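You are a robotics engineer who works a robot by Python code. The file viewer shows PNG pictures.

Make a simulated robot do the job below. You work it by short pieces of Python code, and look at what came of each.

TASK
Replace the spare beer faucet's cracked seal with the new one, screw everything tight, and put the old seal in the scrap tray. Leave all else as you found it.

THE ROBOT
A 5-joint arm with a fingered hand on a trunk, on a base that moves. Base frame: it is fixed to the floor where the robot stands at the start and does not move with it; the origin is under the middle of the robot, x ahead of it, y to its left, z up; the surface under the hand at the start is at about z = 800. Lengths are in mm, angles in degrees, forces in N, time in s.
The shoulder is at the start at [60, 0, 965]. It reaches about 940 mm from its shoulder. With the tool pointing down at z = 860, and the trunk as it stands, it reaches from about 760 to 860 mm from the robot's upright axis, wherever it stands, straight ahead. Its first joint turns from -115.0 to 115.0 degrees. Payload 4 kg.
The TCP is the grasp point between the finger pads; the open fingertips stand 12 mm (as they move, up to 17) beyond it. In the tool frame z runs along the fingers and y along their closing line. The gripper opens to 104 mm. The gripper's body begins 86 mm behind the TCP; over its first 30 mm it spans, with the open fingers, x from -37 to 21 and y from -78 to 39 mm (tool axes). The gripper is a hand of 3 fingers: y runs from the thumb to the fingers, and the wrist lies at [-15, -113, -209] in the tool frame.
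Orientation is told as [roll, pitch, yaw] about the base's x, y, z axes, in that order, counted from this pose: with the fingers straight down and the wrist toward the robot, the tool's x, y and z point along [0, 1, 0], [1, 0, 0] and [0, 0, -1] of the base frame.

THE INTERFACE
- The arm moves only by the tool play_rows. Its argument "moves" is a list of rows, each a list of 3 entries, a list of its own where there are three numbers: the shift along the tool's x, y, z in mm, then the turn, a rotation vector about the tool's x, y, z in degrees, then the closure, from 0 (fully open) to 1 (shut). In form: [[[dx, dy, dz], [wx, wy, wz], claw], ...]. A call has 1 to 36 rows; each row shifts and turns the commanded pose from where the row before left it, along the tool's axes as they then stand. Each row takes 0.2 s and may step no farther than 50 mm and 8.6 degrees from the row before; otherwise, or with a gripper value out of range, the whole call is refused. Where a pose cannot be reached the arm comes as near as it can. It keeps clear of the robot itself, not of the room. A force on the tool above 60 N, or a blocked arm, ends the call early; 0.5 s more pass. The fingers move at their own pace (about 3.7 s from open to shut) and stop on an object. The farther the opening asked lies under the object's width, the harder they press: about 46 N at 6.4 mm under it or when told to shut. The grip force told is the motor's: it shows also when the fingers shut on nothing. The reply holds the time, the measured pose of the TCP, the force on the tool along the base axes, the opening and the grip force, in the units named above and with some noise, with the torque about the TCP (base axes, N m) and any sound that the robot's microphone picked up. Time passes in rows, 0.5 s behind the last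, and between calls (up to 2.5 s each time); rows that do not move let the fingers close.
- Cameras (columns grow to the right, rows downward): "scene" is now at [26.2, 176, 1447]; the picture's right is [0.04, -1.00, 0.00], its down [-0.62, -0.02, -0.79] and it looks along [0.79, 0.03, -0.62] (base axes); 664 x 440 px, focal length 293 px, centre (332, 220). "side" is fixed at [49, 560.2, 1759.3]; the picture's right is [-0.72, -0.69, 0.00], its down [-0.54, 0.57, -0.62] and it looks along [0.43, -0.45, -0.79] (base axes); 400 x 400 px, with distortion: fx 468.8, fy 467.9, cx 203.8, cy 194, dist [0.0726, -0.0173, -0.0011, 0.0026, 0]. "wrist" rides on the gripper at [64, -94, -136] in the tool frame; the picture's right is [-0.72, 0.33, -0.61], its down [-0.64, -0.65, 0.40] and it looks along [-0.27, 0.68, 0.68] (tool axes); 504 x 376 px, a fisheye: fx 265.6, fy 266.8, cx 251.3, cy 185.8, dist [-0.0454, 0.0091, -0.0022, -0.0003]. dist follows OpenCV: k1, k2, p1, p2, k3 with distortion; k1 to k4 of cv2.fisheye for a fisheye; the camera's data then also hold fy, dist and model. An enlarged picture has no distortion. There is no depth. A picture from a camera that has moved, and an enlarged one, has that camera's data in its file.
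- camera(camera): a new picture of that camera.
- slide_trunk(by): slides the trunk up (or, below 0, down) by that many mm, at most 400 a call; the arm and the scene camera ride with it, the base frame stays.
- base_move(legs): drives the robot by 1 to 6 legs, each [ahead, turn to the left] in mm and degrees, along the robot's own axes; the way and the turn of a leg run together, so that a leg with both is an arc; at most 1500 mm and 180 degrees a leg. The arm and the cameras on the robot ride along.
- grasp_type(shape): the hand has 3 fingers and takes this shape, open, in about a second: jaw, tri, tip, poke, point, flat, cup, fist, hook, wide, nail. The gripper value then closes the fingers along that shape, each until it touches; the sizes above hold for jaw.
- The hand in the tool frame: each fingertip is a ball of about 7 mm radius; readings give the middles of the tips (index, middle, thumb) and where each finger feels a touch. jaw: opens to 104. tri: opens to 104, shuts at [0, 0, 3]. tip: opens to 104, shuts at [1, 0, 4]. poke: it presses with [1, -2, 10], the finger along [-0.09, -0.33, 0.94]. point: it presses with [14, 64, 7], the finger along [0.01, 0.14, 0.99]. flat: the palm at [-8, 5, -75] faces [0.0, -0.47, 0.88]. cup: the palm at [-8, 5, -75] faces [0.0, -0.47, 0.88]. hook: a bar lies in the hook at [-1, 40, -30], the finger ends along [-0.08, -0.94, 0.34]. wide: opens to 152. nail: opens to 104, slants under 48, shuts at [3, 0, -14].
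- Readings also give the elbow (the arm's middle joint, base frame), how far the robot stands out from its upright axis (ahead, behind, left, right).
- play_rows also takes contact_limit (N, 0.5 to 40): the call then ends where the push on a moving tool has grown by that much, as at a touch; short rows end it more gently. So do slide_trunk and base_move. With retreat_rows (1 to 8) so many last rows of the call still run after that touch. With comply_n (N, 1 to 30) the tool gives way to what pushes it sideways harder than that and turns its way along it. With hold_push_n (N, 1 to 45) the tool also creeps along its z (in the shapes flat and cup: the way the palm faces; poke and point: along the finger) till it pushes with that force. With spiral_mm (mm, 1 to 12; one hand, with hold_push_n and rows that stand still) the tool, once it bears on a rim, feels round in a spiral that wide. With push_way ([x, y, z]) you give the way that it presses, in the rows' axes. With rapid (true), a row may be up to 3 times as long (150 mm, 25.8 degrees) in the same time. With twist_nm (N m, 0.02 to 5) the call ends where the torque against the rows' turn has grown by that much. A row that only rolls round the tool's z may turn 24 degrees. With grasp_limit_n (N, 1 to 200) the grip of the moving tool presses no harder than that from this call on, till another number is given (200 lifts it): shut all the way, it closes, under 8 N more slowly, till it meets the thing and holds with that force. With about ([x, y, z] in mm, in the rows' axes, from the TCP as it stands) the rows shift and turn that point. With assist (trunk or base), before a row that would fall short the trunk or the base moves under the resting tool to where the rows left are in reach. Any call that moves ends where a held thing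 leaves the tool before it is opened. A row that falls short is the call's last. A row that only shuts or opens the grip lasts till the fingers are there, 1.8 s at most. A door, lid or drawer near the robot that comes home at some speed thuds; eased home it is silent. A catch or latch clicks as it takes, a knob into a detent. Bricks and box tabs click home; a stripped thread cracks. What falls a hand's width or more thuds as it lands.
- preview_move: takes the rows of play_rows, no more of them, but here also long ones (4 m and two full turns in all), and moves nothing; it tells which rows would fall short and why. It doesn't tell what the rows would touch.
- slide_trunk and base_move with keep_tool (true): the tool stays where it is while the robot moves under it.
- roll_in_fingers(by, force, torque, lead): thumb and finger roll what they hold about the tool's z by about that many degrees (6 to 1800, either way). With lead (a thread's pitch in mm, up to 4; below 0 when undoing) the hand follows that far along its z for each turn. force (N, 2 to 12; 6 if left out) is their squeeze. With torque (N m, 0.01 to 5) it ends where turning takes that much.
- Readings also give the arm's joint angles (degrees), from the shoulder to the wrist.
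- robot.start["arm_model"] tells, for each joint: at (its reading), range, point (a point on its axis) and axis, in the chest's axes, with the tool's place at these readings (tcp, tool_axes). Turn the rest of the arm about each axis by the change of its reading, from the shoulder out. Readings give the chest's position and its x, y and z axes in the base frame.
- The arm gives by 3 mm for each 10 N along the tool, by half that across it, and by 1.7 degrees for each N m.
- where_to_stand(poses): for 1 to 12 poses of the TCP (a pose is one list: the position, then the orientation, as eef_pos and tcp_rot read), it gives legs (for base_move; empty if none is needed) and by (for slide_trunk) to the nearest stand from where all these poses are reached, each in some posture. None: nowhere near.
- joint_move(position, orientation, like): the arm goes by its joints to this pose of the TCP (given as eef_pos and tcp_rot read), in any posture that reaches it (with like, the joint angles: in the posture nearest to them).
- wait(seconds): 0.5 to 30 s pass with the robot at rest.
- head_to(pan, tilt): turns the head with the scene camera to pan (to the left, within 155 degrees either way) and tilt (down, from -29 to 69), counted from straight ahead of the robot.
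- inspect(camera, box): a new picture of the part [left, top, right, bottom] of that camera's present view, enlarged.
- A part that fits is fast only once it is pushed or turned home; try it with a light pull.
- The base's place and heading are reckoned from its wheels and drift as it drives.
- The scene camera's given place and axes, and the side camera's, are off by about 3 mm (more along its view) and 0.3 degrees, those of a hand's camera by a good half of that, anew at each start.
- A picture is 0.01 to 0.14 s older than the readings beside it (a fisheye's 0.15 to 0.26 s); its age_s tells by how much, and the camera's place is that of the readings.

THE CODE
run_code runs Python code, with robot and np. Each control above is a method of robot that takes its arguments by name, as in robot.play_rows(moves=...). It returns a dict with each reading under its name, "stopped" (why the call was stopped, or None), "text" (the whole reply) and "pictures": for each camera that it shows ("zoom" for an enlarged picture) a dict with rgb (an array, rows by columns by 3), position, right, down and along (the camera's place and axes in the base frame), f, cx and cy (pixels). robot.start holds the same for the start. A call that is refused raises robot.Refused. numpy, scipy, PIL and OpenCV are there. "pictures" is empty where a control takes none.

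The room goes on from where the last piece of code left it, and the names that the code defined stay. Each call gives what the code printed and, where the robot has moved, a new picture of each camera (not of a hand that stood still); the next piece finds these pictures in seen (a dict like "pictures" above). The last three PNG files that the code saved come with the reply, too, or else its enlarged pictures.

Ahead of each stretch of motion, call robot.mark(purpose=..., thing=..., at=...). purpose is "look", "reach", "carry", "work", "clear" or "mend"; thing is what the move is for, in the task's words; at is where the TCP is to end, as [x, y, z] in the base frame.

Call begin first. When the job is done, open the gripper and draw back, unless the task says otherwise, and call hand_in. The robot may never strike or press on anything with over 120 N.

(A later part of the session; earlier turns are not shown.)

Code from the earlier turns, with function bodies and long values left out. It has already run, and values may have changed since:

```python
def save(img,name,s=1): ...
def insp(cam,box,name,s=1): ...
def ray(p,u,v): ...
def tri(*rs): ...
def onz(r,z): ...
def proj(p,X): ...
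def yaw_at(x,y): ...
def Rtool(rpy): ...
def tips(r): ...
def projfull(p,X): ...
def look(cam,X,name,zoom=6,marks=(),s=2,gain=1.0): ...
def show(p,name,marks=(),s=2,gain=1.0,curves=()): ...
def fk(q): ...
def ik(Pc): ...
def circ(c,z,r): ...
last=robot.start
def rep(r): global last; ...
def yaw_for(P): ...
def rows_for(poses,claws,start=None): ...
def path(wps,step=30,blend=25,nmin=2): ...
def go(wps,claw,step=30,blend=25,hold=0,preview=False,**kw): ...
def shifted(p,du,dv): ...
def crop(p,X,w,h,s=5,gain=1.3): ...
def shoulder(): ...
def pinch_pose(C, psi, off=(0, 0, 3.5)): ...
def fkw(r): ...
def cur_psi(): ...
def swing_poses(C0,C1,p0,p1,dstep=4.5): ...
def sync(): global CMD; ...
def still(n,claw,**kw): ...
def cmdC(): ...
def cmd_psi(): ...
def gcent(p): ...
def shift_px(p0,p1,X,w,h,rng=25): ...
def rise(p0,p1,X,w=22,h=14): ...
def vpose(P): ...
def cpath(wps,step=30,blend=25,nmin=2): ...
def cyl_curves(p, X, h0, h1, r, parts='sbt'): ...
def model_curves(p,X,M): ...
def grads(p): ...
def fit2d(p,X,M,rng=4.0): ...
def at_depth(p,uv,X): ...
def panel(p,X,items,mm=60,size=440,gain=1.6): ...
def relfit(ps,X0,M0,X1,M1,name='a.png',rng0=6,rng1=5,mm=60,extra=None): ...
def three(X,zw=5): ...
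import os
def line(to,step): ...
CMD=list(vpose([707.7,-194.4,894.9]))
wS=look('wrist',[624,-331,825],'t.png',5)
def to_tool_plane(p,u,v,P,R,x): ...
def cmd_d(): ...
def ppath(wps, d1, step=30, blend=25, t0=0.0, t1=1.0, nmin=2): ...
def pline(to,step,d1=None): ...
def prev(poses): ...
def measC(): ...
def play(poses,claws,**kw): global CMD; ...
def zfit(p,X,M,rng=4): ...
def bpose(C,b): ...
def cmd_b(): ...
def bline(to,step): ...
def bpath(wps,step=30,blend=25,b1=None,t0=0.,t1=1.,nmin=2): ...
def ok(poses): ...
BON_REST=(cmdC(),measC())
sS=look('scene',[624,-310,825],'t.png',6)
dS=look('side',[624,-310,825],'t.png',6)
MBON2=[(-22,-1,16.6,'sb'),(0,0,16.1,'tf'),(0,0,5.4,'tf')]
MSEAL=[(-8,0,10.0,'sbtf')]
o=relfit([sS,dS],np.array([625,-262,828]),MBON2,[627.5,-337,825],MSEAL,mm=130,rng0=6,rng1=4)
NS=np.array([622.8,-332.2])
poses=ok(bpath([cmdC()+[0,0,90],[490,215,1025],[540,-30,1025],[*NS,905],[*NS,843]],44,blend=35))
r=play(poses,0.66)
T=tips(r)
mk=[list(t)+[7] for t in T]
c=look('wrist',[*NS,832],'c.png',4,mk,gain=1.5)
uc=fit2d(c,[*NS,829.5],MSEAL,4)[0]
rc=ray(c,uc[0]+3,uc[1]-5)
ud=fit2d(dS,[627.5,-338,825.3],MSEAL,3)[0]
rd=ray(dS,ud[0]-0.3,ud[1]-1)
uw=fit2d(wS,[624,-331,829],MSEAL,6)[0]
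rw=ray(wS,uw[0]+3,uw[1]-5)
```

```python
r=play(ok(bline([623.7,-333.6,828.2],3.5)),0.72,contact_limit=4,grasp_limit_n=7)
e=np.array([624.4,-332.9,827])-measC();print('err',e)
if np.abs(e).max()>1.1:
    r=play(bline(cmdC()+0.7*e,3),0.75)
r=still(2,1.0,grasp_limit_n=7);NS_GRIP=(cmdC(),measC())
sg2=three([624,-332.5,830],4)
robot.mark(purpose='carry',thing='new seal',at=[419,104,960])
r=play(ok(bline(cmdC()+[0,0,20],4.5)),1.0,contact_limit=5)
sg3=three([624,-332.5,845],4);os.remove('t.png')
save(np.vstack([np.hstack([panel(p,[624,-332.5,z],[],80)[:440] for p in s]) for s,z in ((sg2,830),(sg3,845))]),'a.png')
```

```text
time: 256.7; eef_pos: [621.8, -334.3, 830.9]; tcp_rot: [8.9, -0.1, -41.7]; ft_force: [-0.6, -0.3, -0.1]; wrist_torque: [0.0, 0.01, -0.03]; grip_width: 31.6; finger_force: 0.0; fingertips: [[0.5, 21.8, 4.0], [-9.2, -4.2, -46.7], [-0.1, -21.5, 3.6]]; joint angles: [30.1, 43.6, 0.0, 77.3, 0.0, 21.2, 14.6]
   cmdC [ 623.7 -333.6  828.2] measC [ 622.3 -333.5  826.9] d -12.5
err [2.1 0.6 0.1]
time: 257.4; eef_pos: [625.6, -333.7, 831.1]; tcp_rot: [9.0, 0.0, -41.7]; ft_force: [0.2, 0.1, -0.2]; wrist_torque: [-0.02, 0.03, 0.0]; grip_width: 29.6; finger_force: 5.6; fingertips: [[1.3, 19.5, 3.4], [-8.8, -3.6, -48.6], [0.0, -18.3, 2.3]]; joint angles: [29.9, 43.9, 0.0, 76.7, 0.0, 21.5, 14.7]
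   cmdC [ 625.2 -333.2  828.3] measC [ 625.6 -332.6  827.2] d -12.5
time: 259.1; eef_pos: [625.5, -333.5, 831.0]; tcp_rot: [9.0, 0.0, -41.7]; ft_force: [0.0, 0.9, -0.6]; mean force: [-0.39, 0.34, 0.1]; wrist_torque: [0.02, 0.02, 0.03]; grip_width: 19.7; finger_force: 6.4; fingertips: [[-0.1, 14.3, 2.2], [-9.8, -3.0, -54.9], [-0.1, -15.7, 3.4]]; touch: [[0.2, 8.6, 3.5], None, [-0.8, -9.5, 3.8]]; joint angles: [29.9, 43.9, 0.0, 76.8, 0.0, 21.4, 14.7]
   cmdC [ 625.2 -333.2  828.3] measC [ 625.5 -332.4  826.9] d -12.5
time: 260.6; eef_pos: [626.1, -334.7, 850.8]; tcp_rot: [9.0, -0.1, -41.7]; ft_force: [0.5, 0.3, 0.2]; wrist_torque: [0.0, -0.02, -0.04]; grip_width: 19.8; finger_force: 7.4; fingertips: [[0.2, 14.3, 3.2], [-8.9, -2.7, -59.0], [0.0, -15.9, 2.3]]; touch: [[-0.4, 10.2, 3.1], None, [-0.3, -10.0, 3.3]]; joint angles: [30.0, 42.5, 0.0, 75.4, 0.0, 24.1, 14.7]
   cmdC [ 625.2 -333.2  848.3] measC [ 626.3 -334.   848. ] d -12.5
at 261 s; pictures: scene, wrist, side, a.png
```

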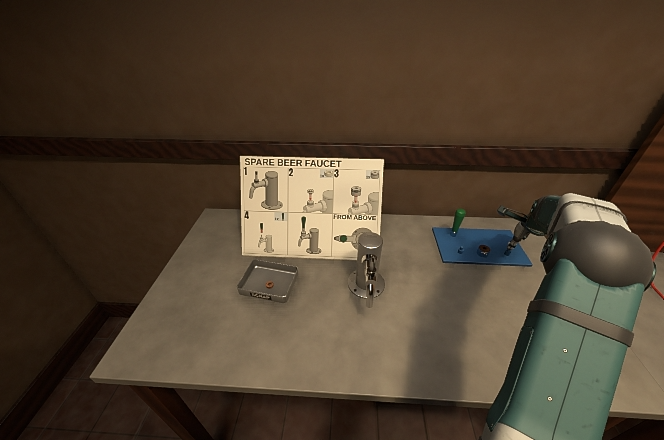

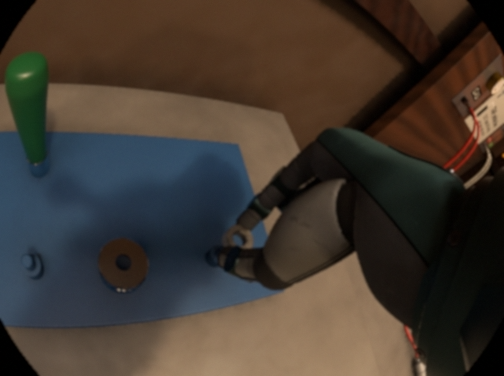

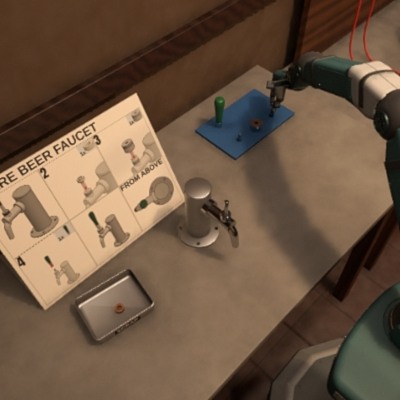

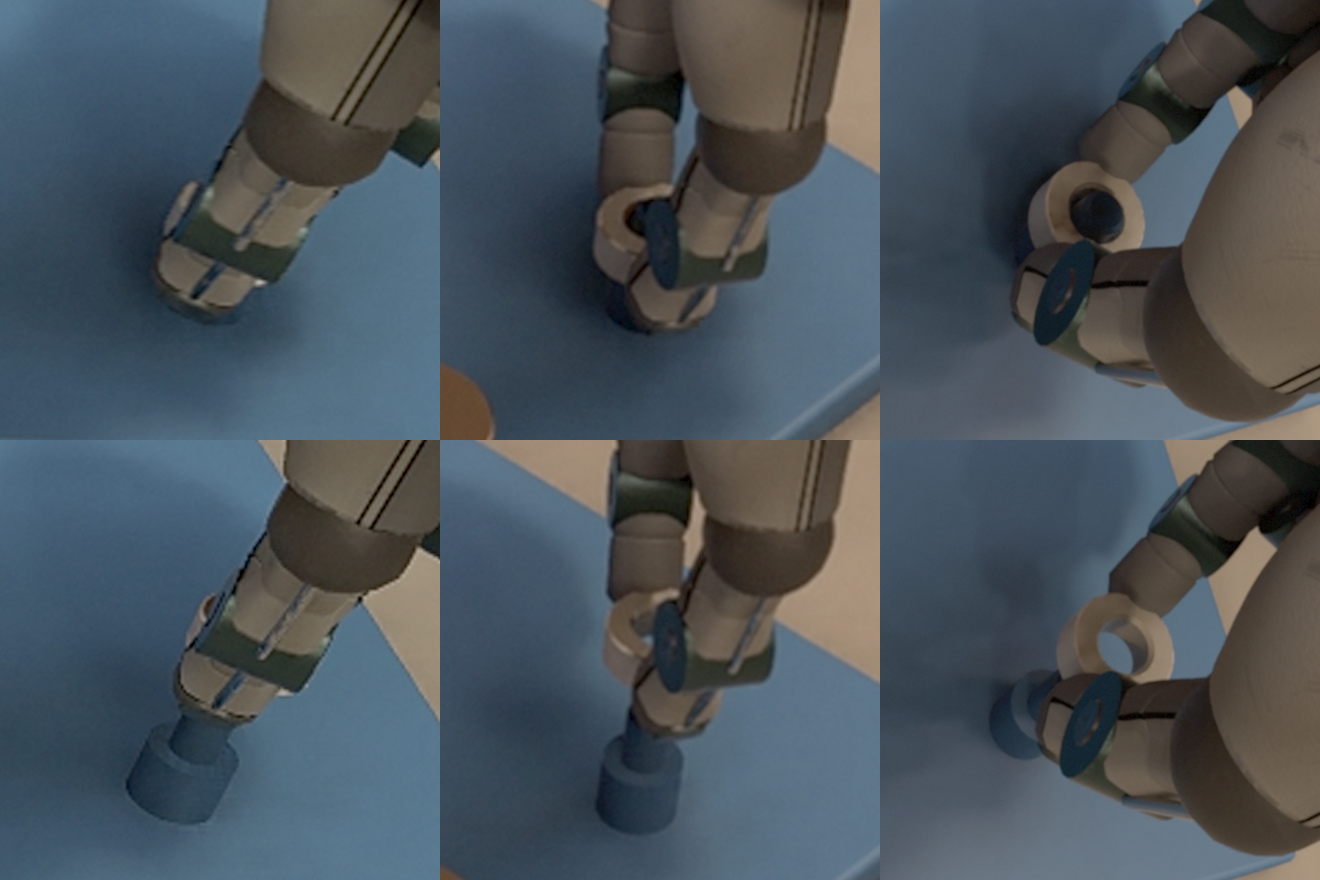

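```python
r=play(ok(bpath([cmdC()+[0,0,50],[420.4,105.9,1040],[420.4,105.9,1007]],40,blend=25)),1.0)
ps=three([419,104,985],4);os.remove('t.png')
for p,n in zip(ps,'abc'): show(p,n+'.png',gain=1.4)
```

```text
time: 265.3; eef_pos: [420.2, 104.5, 1009.7]; tcp_rot: [8.7, 0.2, -0.5]; ft_force: [0.3, 0.6, -0.3]; wrist_torque: [-0.02, 0.0, -0.03]; grip_width: 19.8; finger_force: 6.6; fingertips: [[0.2, 14.3, 3.2], [-8.9, -2.7, -59.0], [0.0, -15.9, 2.3]]; touch: [[0.3, 9.6, 2.0], None, [0.8, -9.6, 1.4]]; joint angles: [-10.8, -11.8, 0.0, 122.3, 0.0, 31.8, 14.3]
   cmdC [ 420.4  105.9 1007. ] measC [ 420.2  104.6 1006.4] d -12.9
at 265 s; pictures: scene, wrist, side, a.png, b.png, c.png
```

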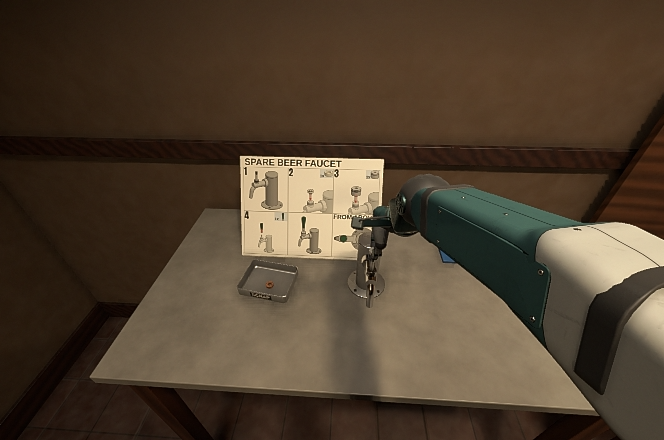

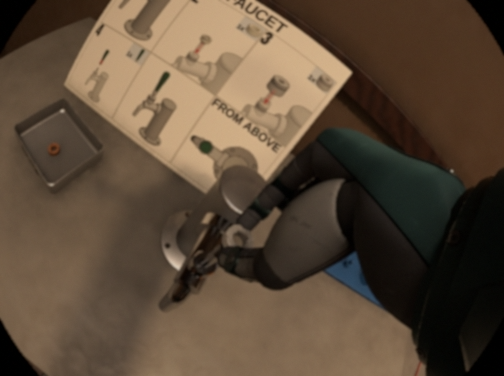

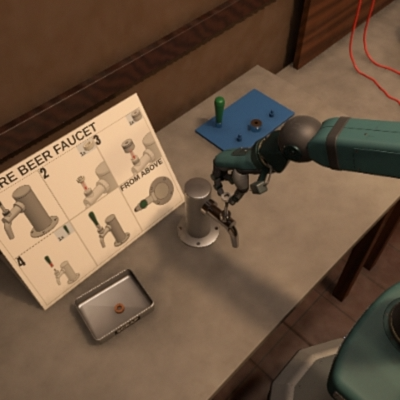

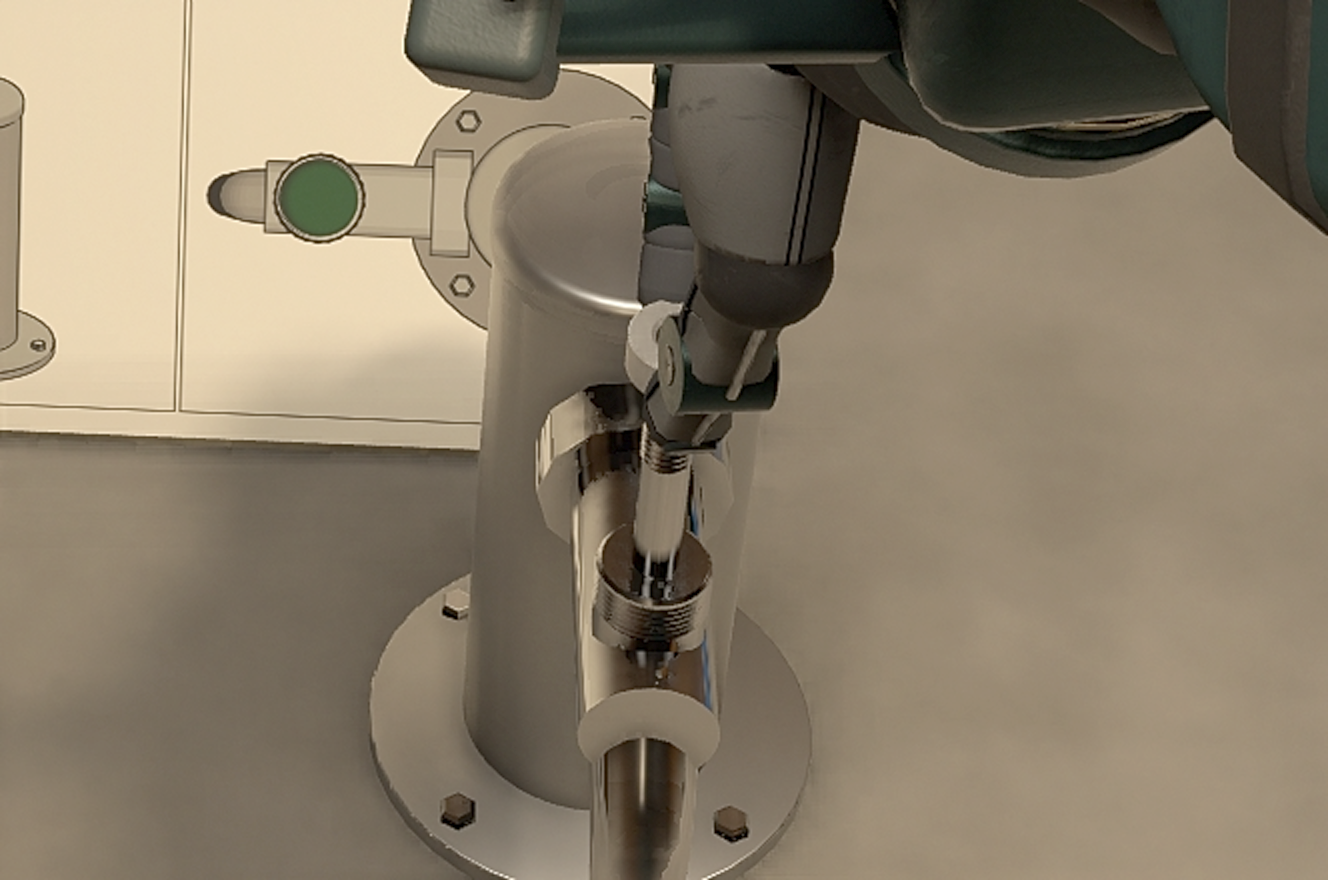

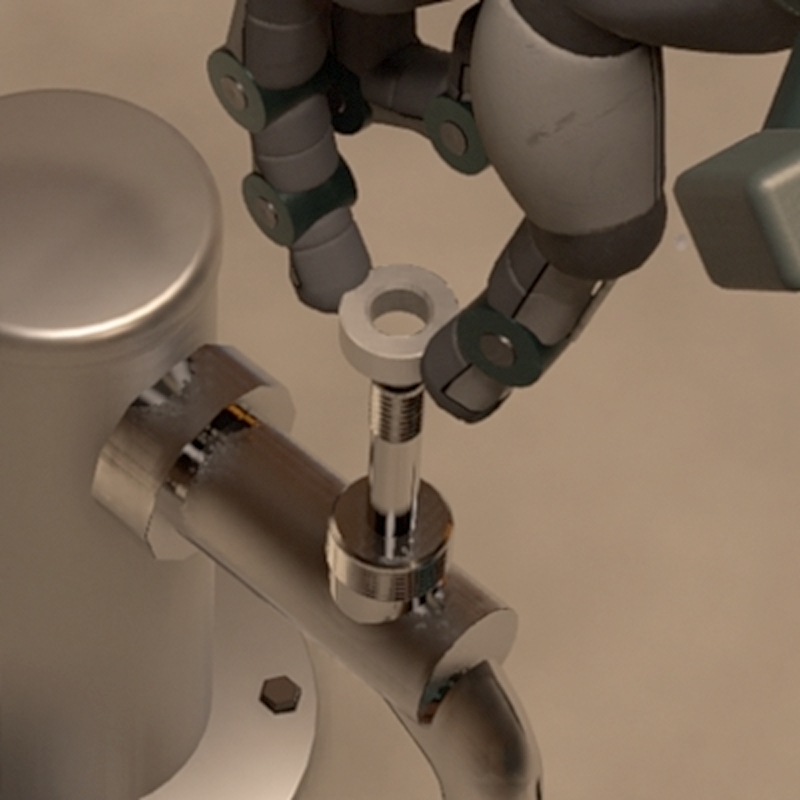

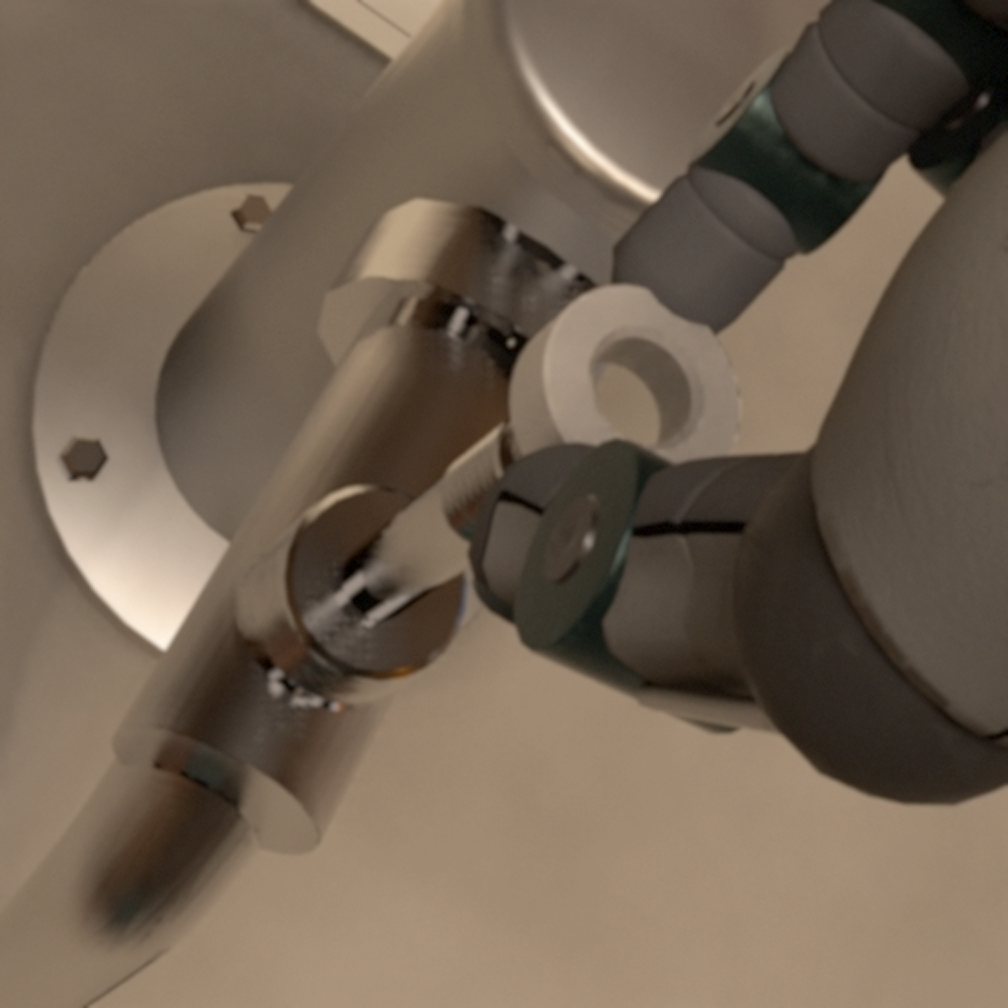

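```python
MBOSS=[(0,0,10.3,'tf'),(-10,-1,11,'s'),(4,30,4.75,'s')]
o=relfit(ps,np.array([419.5,104,949]),MBOSS,[419.5,104,1007],MSEAL+[(0,0,5.3,'f')],mm=85,rng0=3.5,rng1=2.5)
```

```text
ref [418.4 104.2 950.1] [1.9, 1.0, 1.8] [np.float64(0.535), np.float64(0.452), np.float64(0.344)]
rel [ 1.8 -0.9 58.1] [0.2, 0.6, 0.8] [np.float64(0.408), np.float64(0.382), np.float64(0.286)]
at 265 s; pictures: a.png
```

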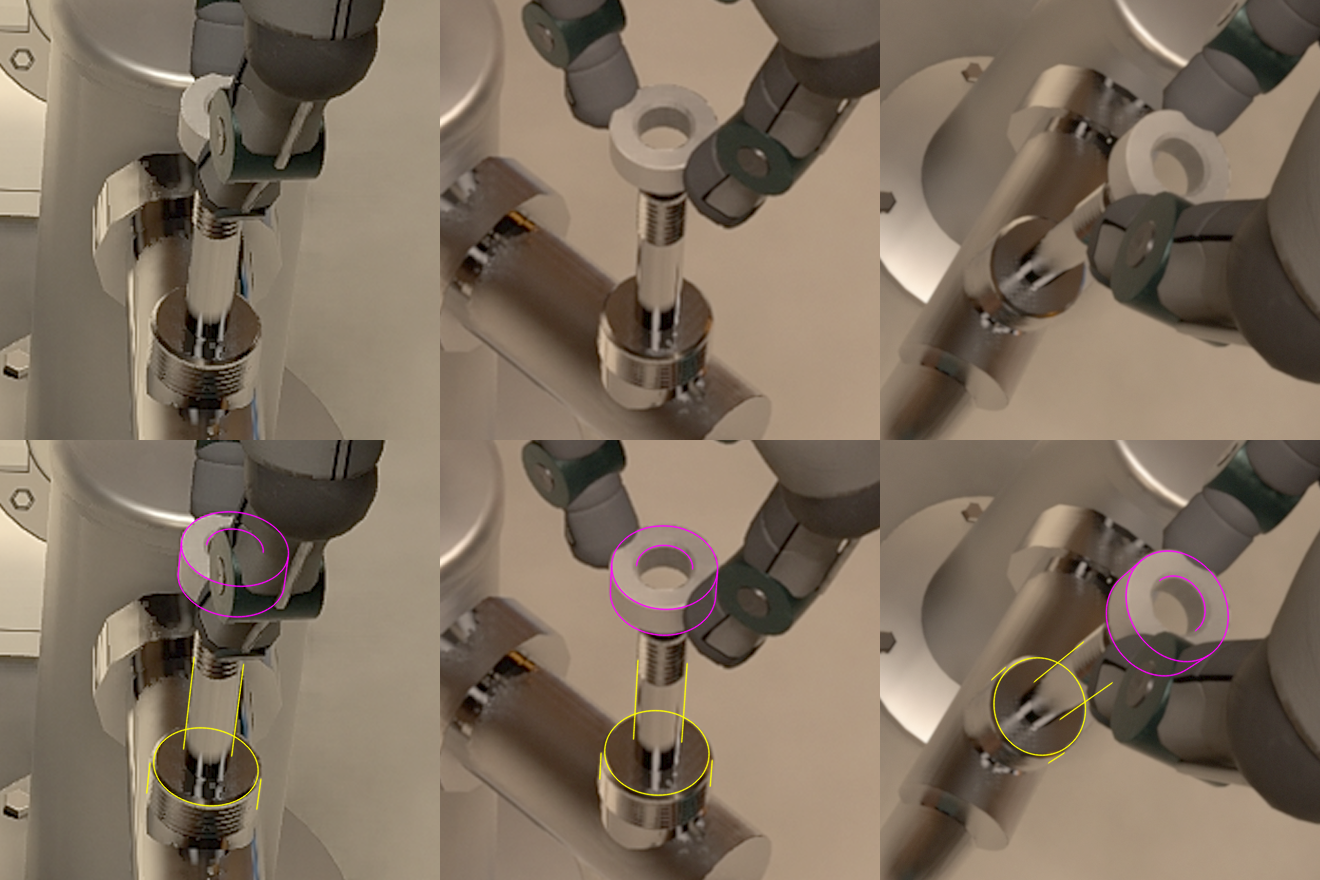

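```python
p1=bline([420.0,106.2,990],2)
sv=CMD;CMD=list(p1[-1]);p2=bline([420.6,106.2,962],4);CMD=list(p2[-1]);p3=bline([420.6,106.2,952],1.5);CMD=sv
r=play(ok(p1+p2+p3),1.0,contact_limit=2.5)
ps=three([419,104,965],4);os.remove('t.png')
for p,n in zip(ps,'abc'): show(p,n+'.png',gain=1.4)
print(zfit(ps[1],[420.3,103.3,955],MSEAL,2))
```

```text
stopped: stopped in row 22: the force on the tool changed by as much as was asked; the commanded pose now lies on the row's line, as far along as the tool got; time: 270.3; eef_pos: [419.1, 105.9, 960.3]; tcp_rot: [8.8, 0.1, -0.5]; ft_force: [-1.6, -0.4, 1.9]; wrist_torque: [-0.03, 0.02, -0.02]; grip_width: 20.3; finger_force: 7.0; fingertips: [[0.1, 14.4, 2.5], [-8.8, -2.2, -59.1], [0.0, -15.9, 2.3]]; touch: [[-0.1, 9.1, 2.8], None, [0.4, -10.2, 1.7]]; joint angles: [-11.0, -8.9, 0.0, 128.1, 0.0, 23.1, 14.4]; stopped in row 22: the force on the tool changed by as much as was asked; the commanded pose now lies on the row's line, as far along as the tool got
   cmdC [420.6 106.2 956.9] measC [419.4 106.1 956.8] d -12.9
(954.95, array([-0.65, -0.04]), np.float64(0.408))
at 270 s; pictures: scene, wrist, side, a.png, b.png, c.png
```

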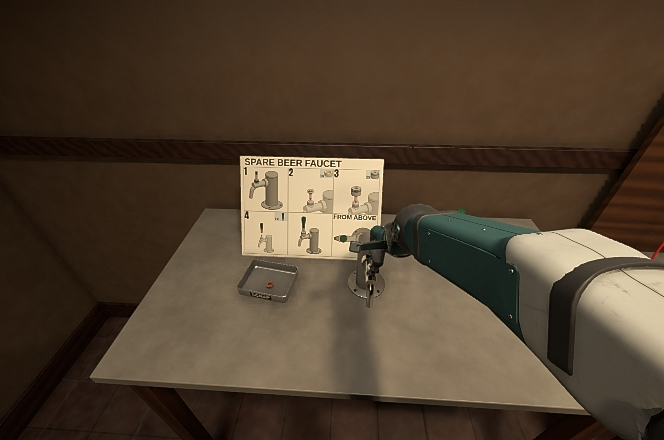

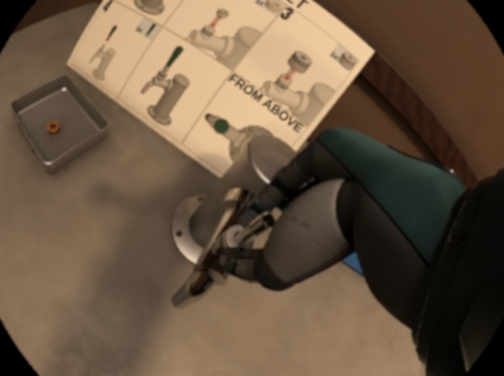

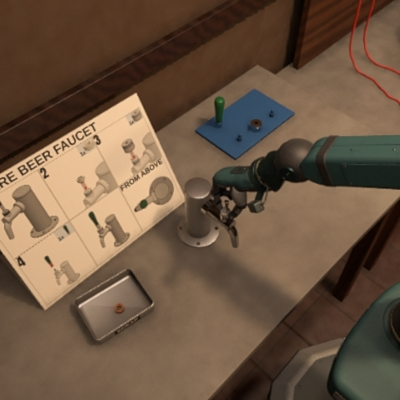

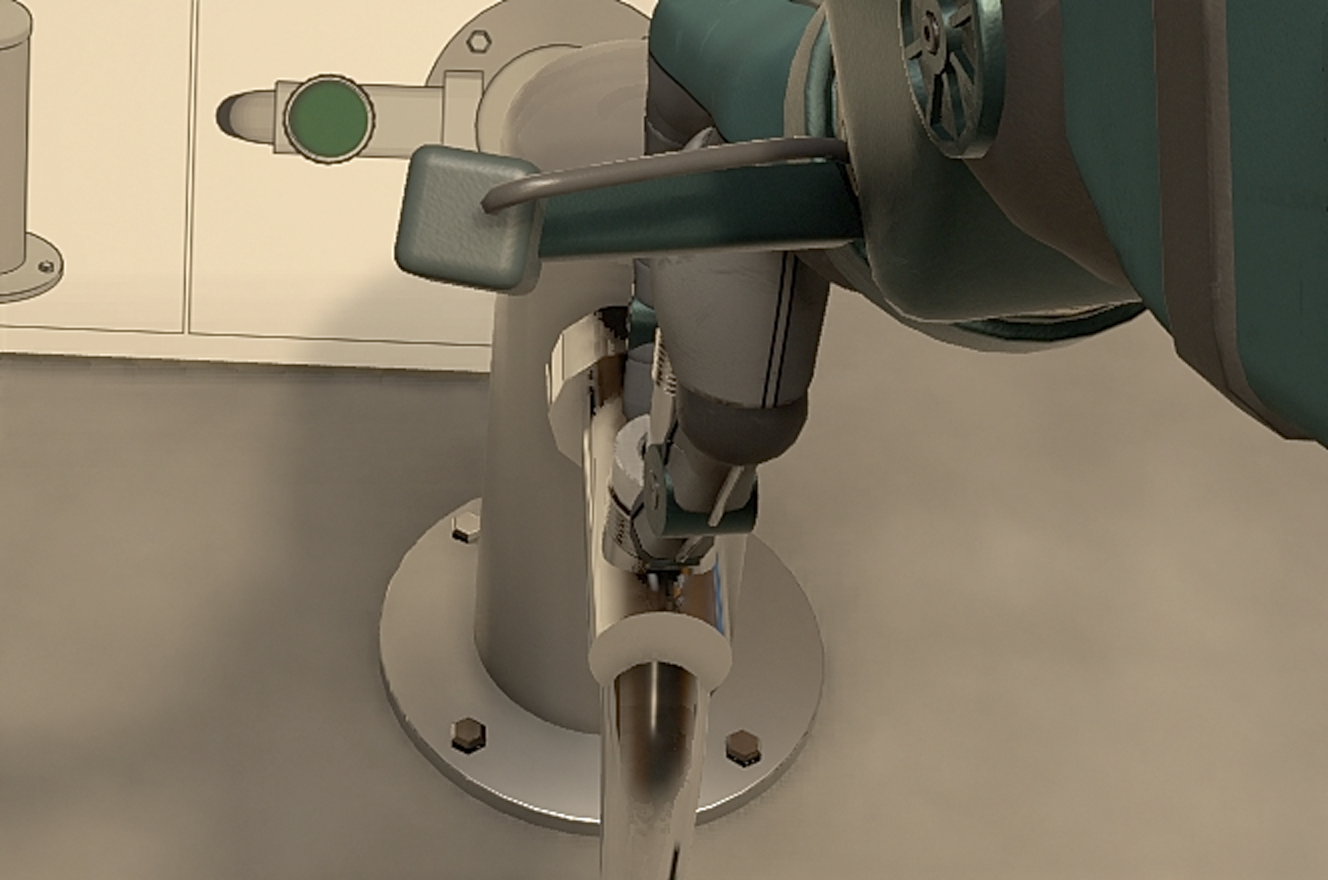

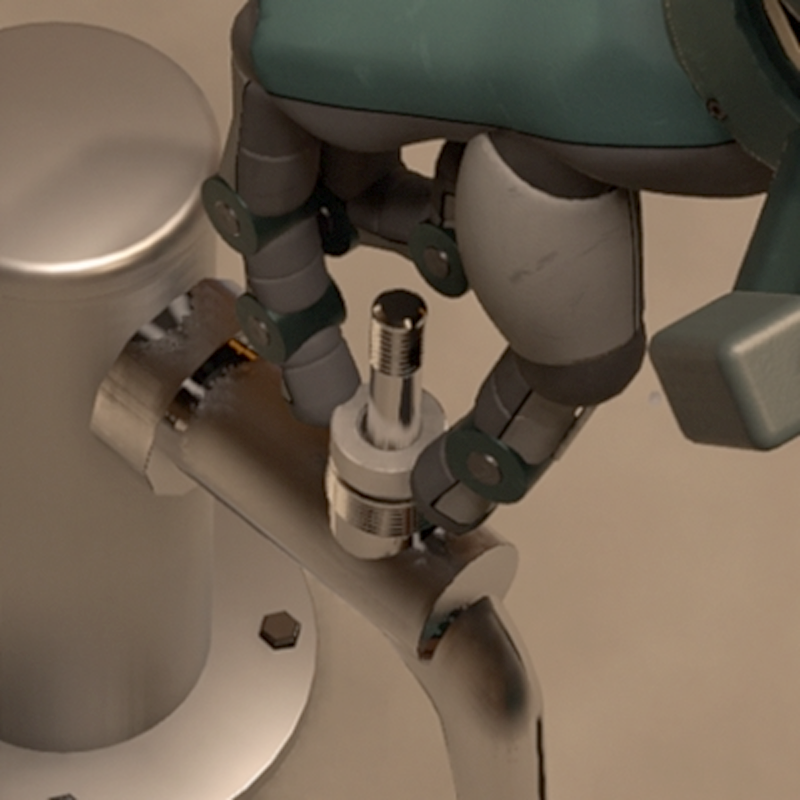

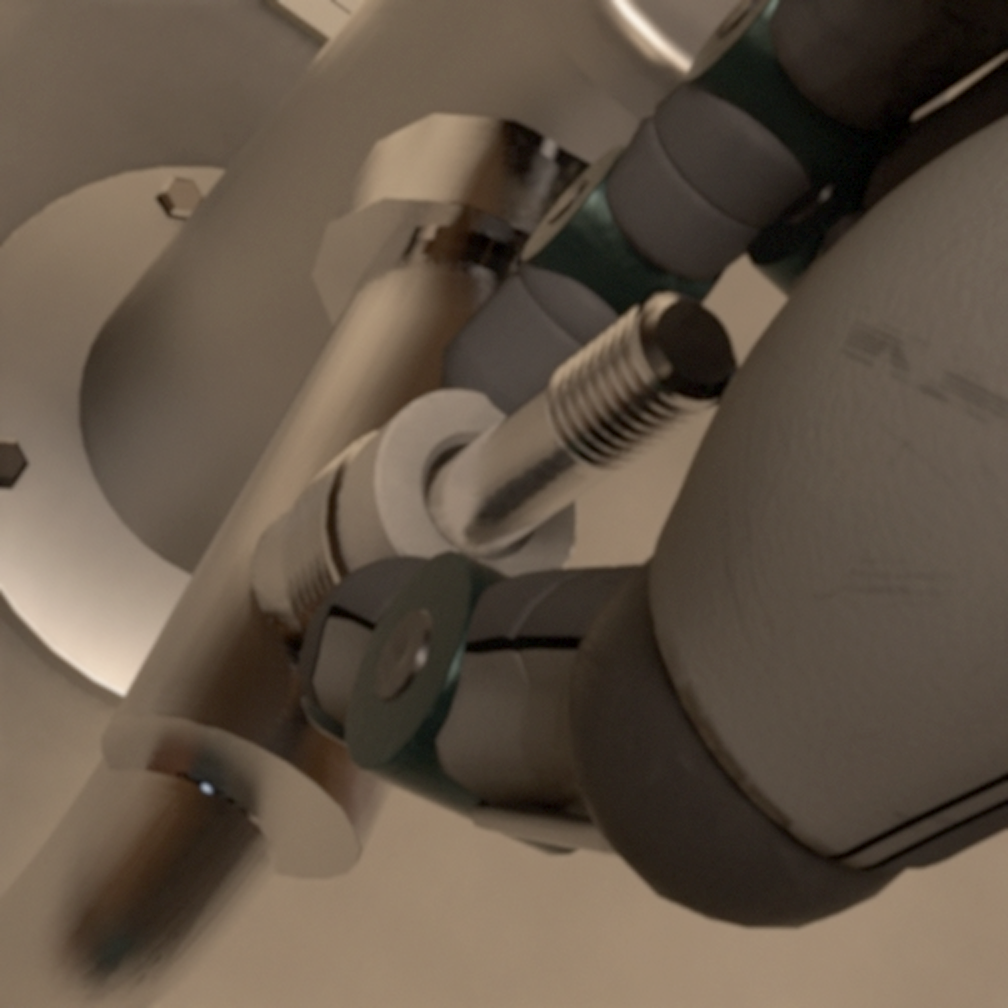

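```python
robot.mark(purpose='clear',thing='new seal',at=[419,104,1015])
r=still(1,0.7)
robot.mark(purpose='reach',thing='faucet bonnet',at=[622,-258,827])
poses=ok(bpath([cmdC()+[-1,-1.2,72],[470,10,1030],[622,-258,910],[622.2,-258.3,840]],40,blend=22,b1=6.9,t0=0.3))
r=play(poses,[0.66]*4+[0.55]*(len(poses)-4))
r=play(ok(bline([622.6,-258.2,824.3],4)),0.6,contact_limit=4,grasp_limit_n=10)
print(BON_REST)
fs4=look('scene',[419,104,965],'a.png',6,gain=1.3);fd4=look('side',[419,104,965],'b.png',6,gain=1.3)
print(zfit(fd4,[420.3,103.3,955],MSEAL,2))
T=tips(r);mk=[list(t)+[7] for t in T]
c=look('wrist',[622,-258,828],'c.png',3,mk,gain=1.5)
uc=fit2d(c,[622,-258,832.3],MBON2,4)[0];print(onz(ray(c,uc[0]+2.5,uc[1]-4),832.3),(T[0]+T[2])/2)
```

```text
time: 271.6; eef_pos: [419.2, 105.9, 960.0]; tcp_rot: [8.8, 0.1, -0.5]; ft_force: [-0.1, 0.0, 0.0]; mean force: [-0.66, -0.13, 0.27]; wrist_torque: [-0.01, 0.01, 0.02]; grip_width: 32.0; finger_force: 0.0; fingertips: [[0.0, 22.3, 4.3], [-9.6, -2.5, -51.0], [0.2, -22.4, 2.4]]; joint angles: [-11.0, -8.8, 0.0, 128.1, 0.0, 23.0, 14.4]
   cmdC [420.6 106.2 956.9] measC [419.6 106.1 956.3] d -12.9
time: 276.4; eef_pos: [621.2, -258.0, 842.7]; tcp_rot: [6.8, 0.0, -33.3]; ft_force: [0.1, 0.6, -0.1]; wrist_torque: [0.01, -0.05, 0.02]; grip_width: 44.6; finger_force: 0.0; fingertips: [[0.0, 29.7, 4.4], [-9.3, -3.0, -47.2], [-1.3, -30.4, 3.2]]; joint angles: [24.4, 37.6, 0.0, 85.4, 0.0, 19.4, 11.1]
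   cmdC [ 622.2 -258.3  840. ] measC [ 621.7 -258.   839.3] d -9.7
time: 277.6; eef_pos: [623.6, -257.3, 827.6]; tcp_rot: [6.8, 0.1, -33.2]; ft_force: [0.0, -0.5, 0.5]; wrist_torque: [0.01, -0.02, 0.01]; grip_width: 41.2; finger_force: 0.2; fingertips: [[-0.5, 27.9, 4.6], [-9.1, -4.4, -47.4], [0.4, -29.2, 2.5]]; joint angles: [24.2, 39.2, 0.0, 85.4, 0.0, 17.8, 11.3]
   cmdC [ 622.6 -258.2  824.3] measC [ 624.4 -256.9  823.9] d -9.7
(array([ 622., -258.,  824.]), array([ 622.3, -258.7,  824.1]))
(954.73, array([-0.5 , -0.03]), np.float64(0.524))
[ 622.  -257.6  832.3] [ 623.25392125 -256.63053334  824.07019209]
at 278 s; pictures: scene, wrist, side, a.png, b.png, c.png
```

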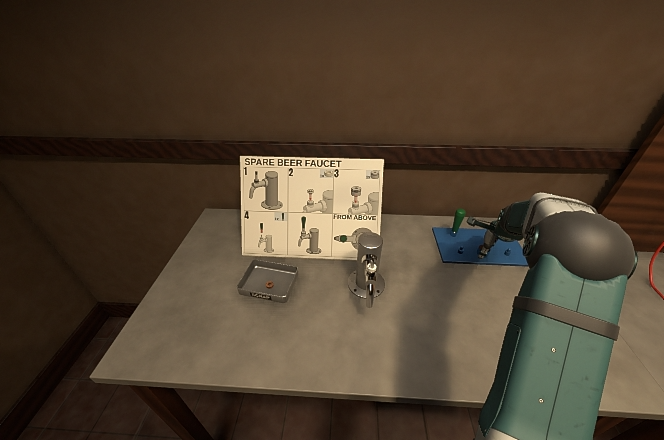

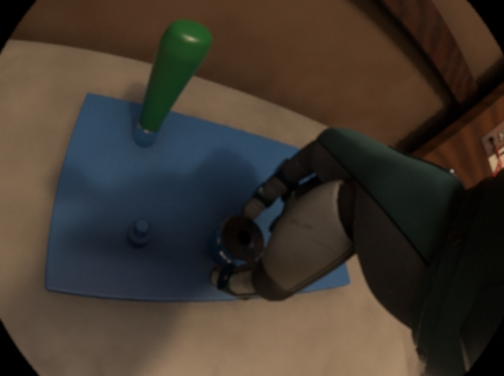

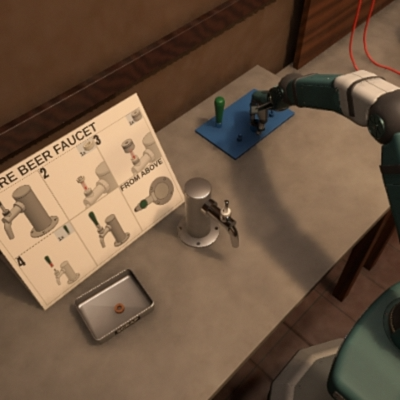

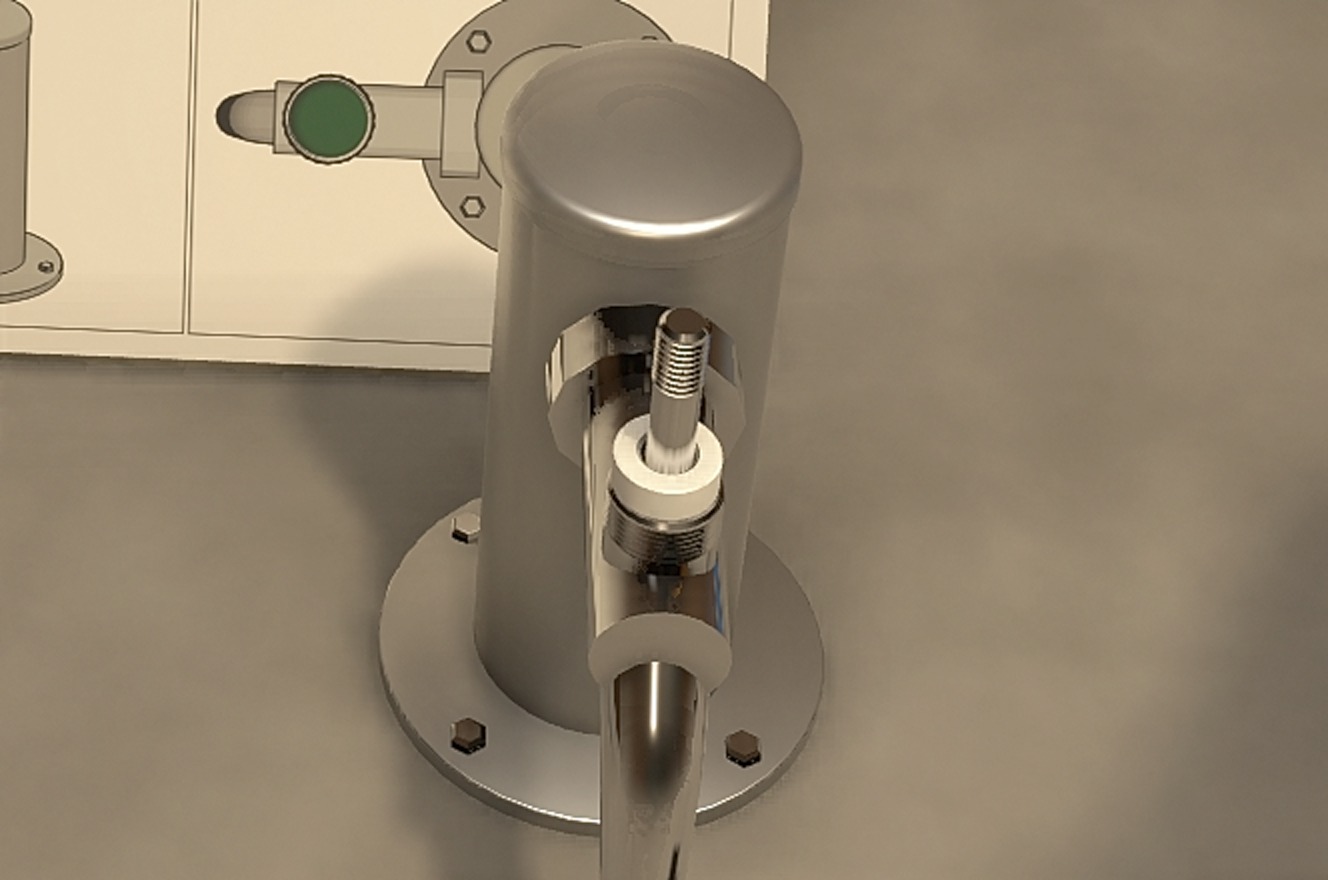

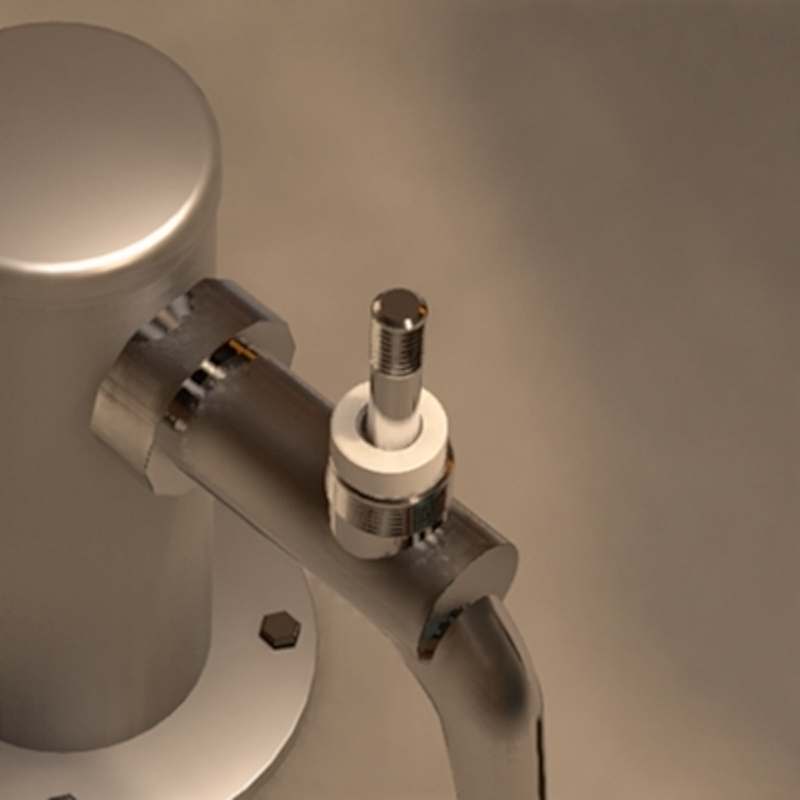

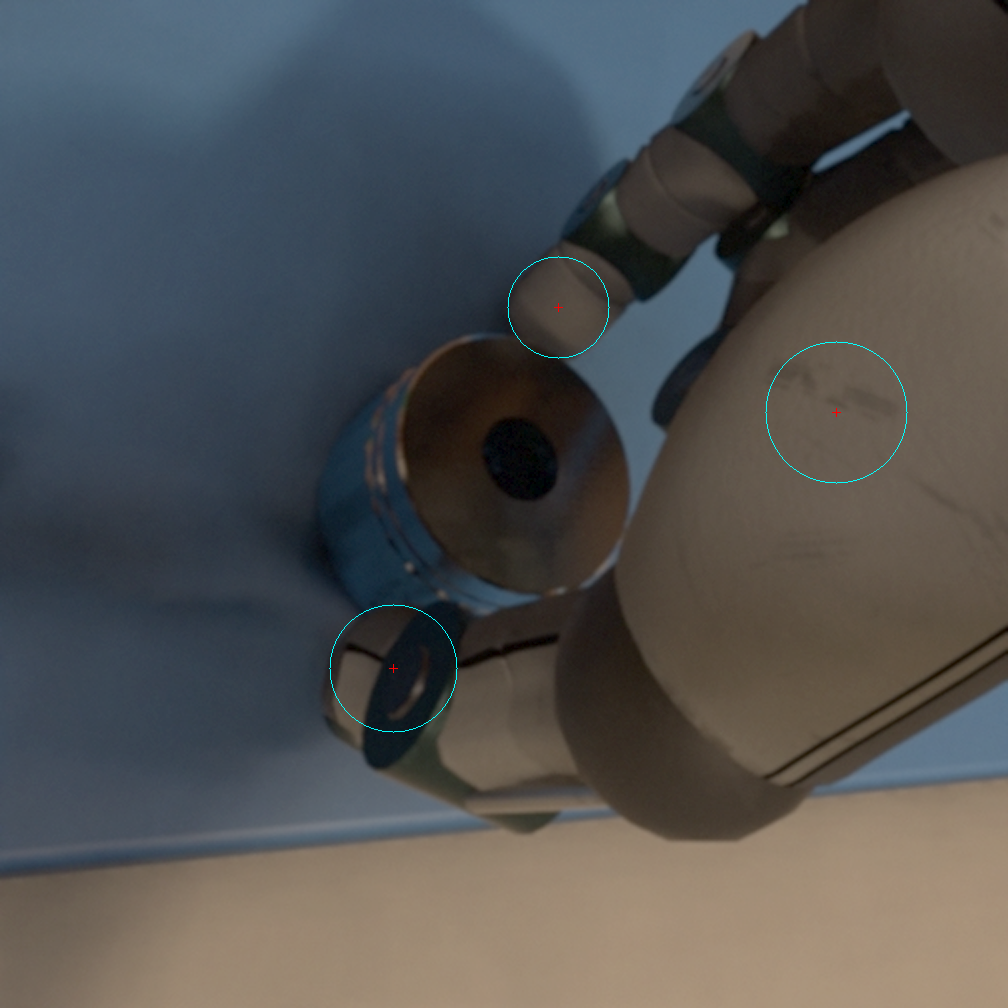

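```python
p=bline(cmdC()+[-0.7,-0.8,0],3)
r=play(p+[p[-1]]*2,[0.64,1,1],grasp_limit_n=10)
robot.mark(purpose='carry',thing='faucet bonnet',at=[419,104,965])
r=play(ok(bpath([cmdC()+[0,0,70],[420.0,105.3,1050],[420.0,105.3,1013]],40,blend=25)),1.0)
ps=three([419,104,990],4);os.remove('t.png')
MB3=[(-22,-1,16.6,'lb'),(0,0,16.1,'tf'),(0,0,5.4,'tf')]
MS2=[(-8,0,10,'sbt'),(3,22,4.75,'s')]
o=relfit(ps,np.array([419.5,104,957]),MS2,[419.5,104,1019],MB3,mm=110,rng0=3.5,rng1=2.5)
```

```text
time: 279.3; eef_pos: [623.0, -258.3, 827.2]; tcp_rot: [6.8, 0.0, -33.3]; ft_force: [0.3, 0.1, -0.7]; mean force: [0.16, 0.14, -0.06]; wrist_torque: [0.0, 0.04, -0.01]; grip_width: 28.5; finger_force: 10.0; fingertips: [[-0.3, 20.0, 3.1], [-8.9, -4.8, -53.0], [-0.6, -21.5, 2.7]]; touch: [[0.1, 15.4, 4.2], None, [-0.6, -16.6, 2.8]]; joint angles: [24.3, 39.1, 0.0, 85.6, 0.0, 17.7, 11.2]
   cmdC [ 621.9 -259.   824.3] measC [ 623.6 -257.8  823.7] d -9.7
time: 283.8; eef_pos: [419.7, 105.7, 1015.4]; tcp_rot: [6.8, 0.1, 2.3]; ft_force: [-0.3, 0.5, -0.5]; wrist_torque: [-0.02, -0.01, -0.01]; grip_width: 28.4; finger_force: 10.0; fingertips: [[-0.3, 20.0, 3.1], [-8.5, -2.7, -59.5], [0.0, -22.1, 2.1]]; touch: [[0.2, 15.1, 3.6], None, [-2.1, -17.0, 2.2]]; joint angles: [-11.2, -11.7, 0.0, 121.2, 0.0, 33.1, 11.3]
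   cmdC [ 420.   105.3 1013. ] measC [ 419.9  105.8 1011.7] d -10.0
ref [419.1 103.5 953. ] [0.6, 2.3, 2.3] [np.float64(0.49), np.float64(0.426), np.float64(0.34)]
rel [-2.3  1.4 65.1] [1.8, 1.4, 2.8] [np.float64(0.324), np.float64(0.546), np.float64(0.208)]
at 284 s; pictures: scene, wrist, side, a.png
```

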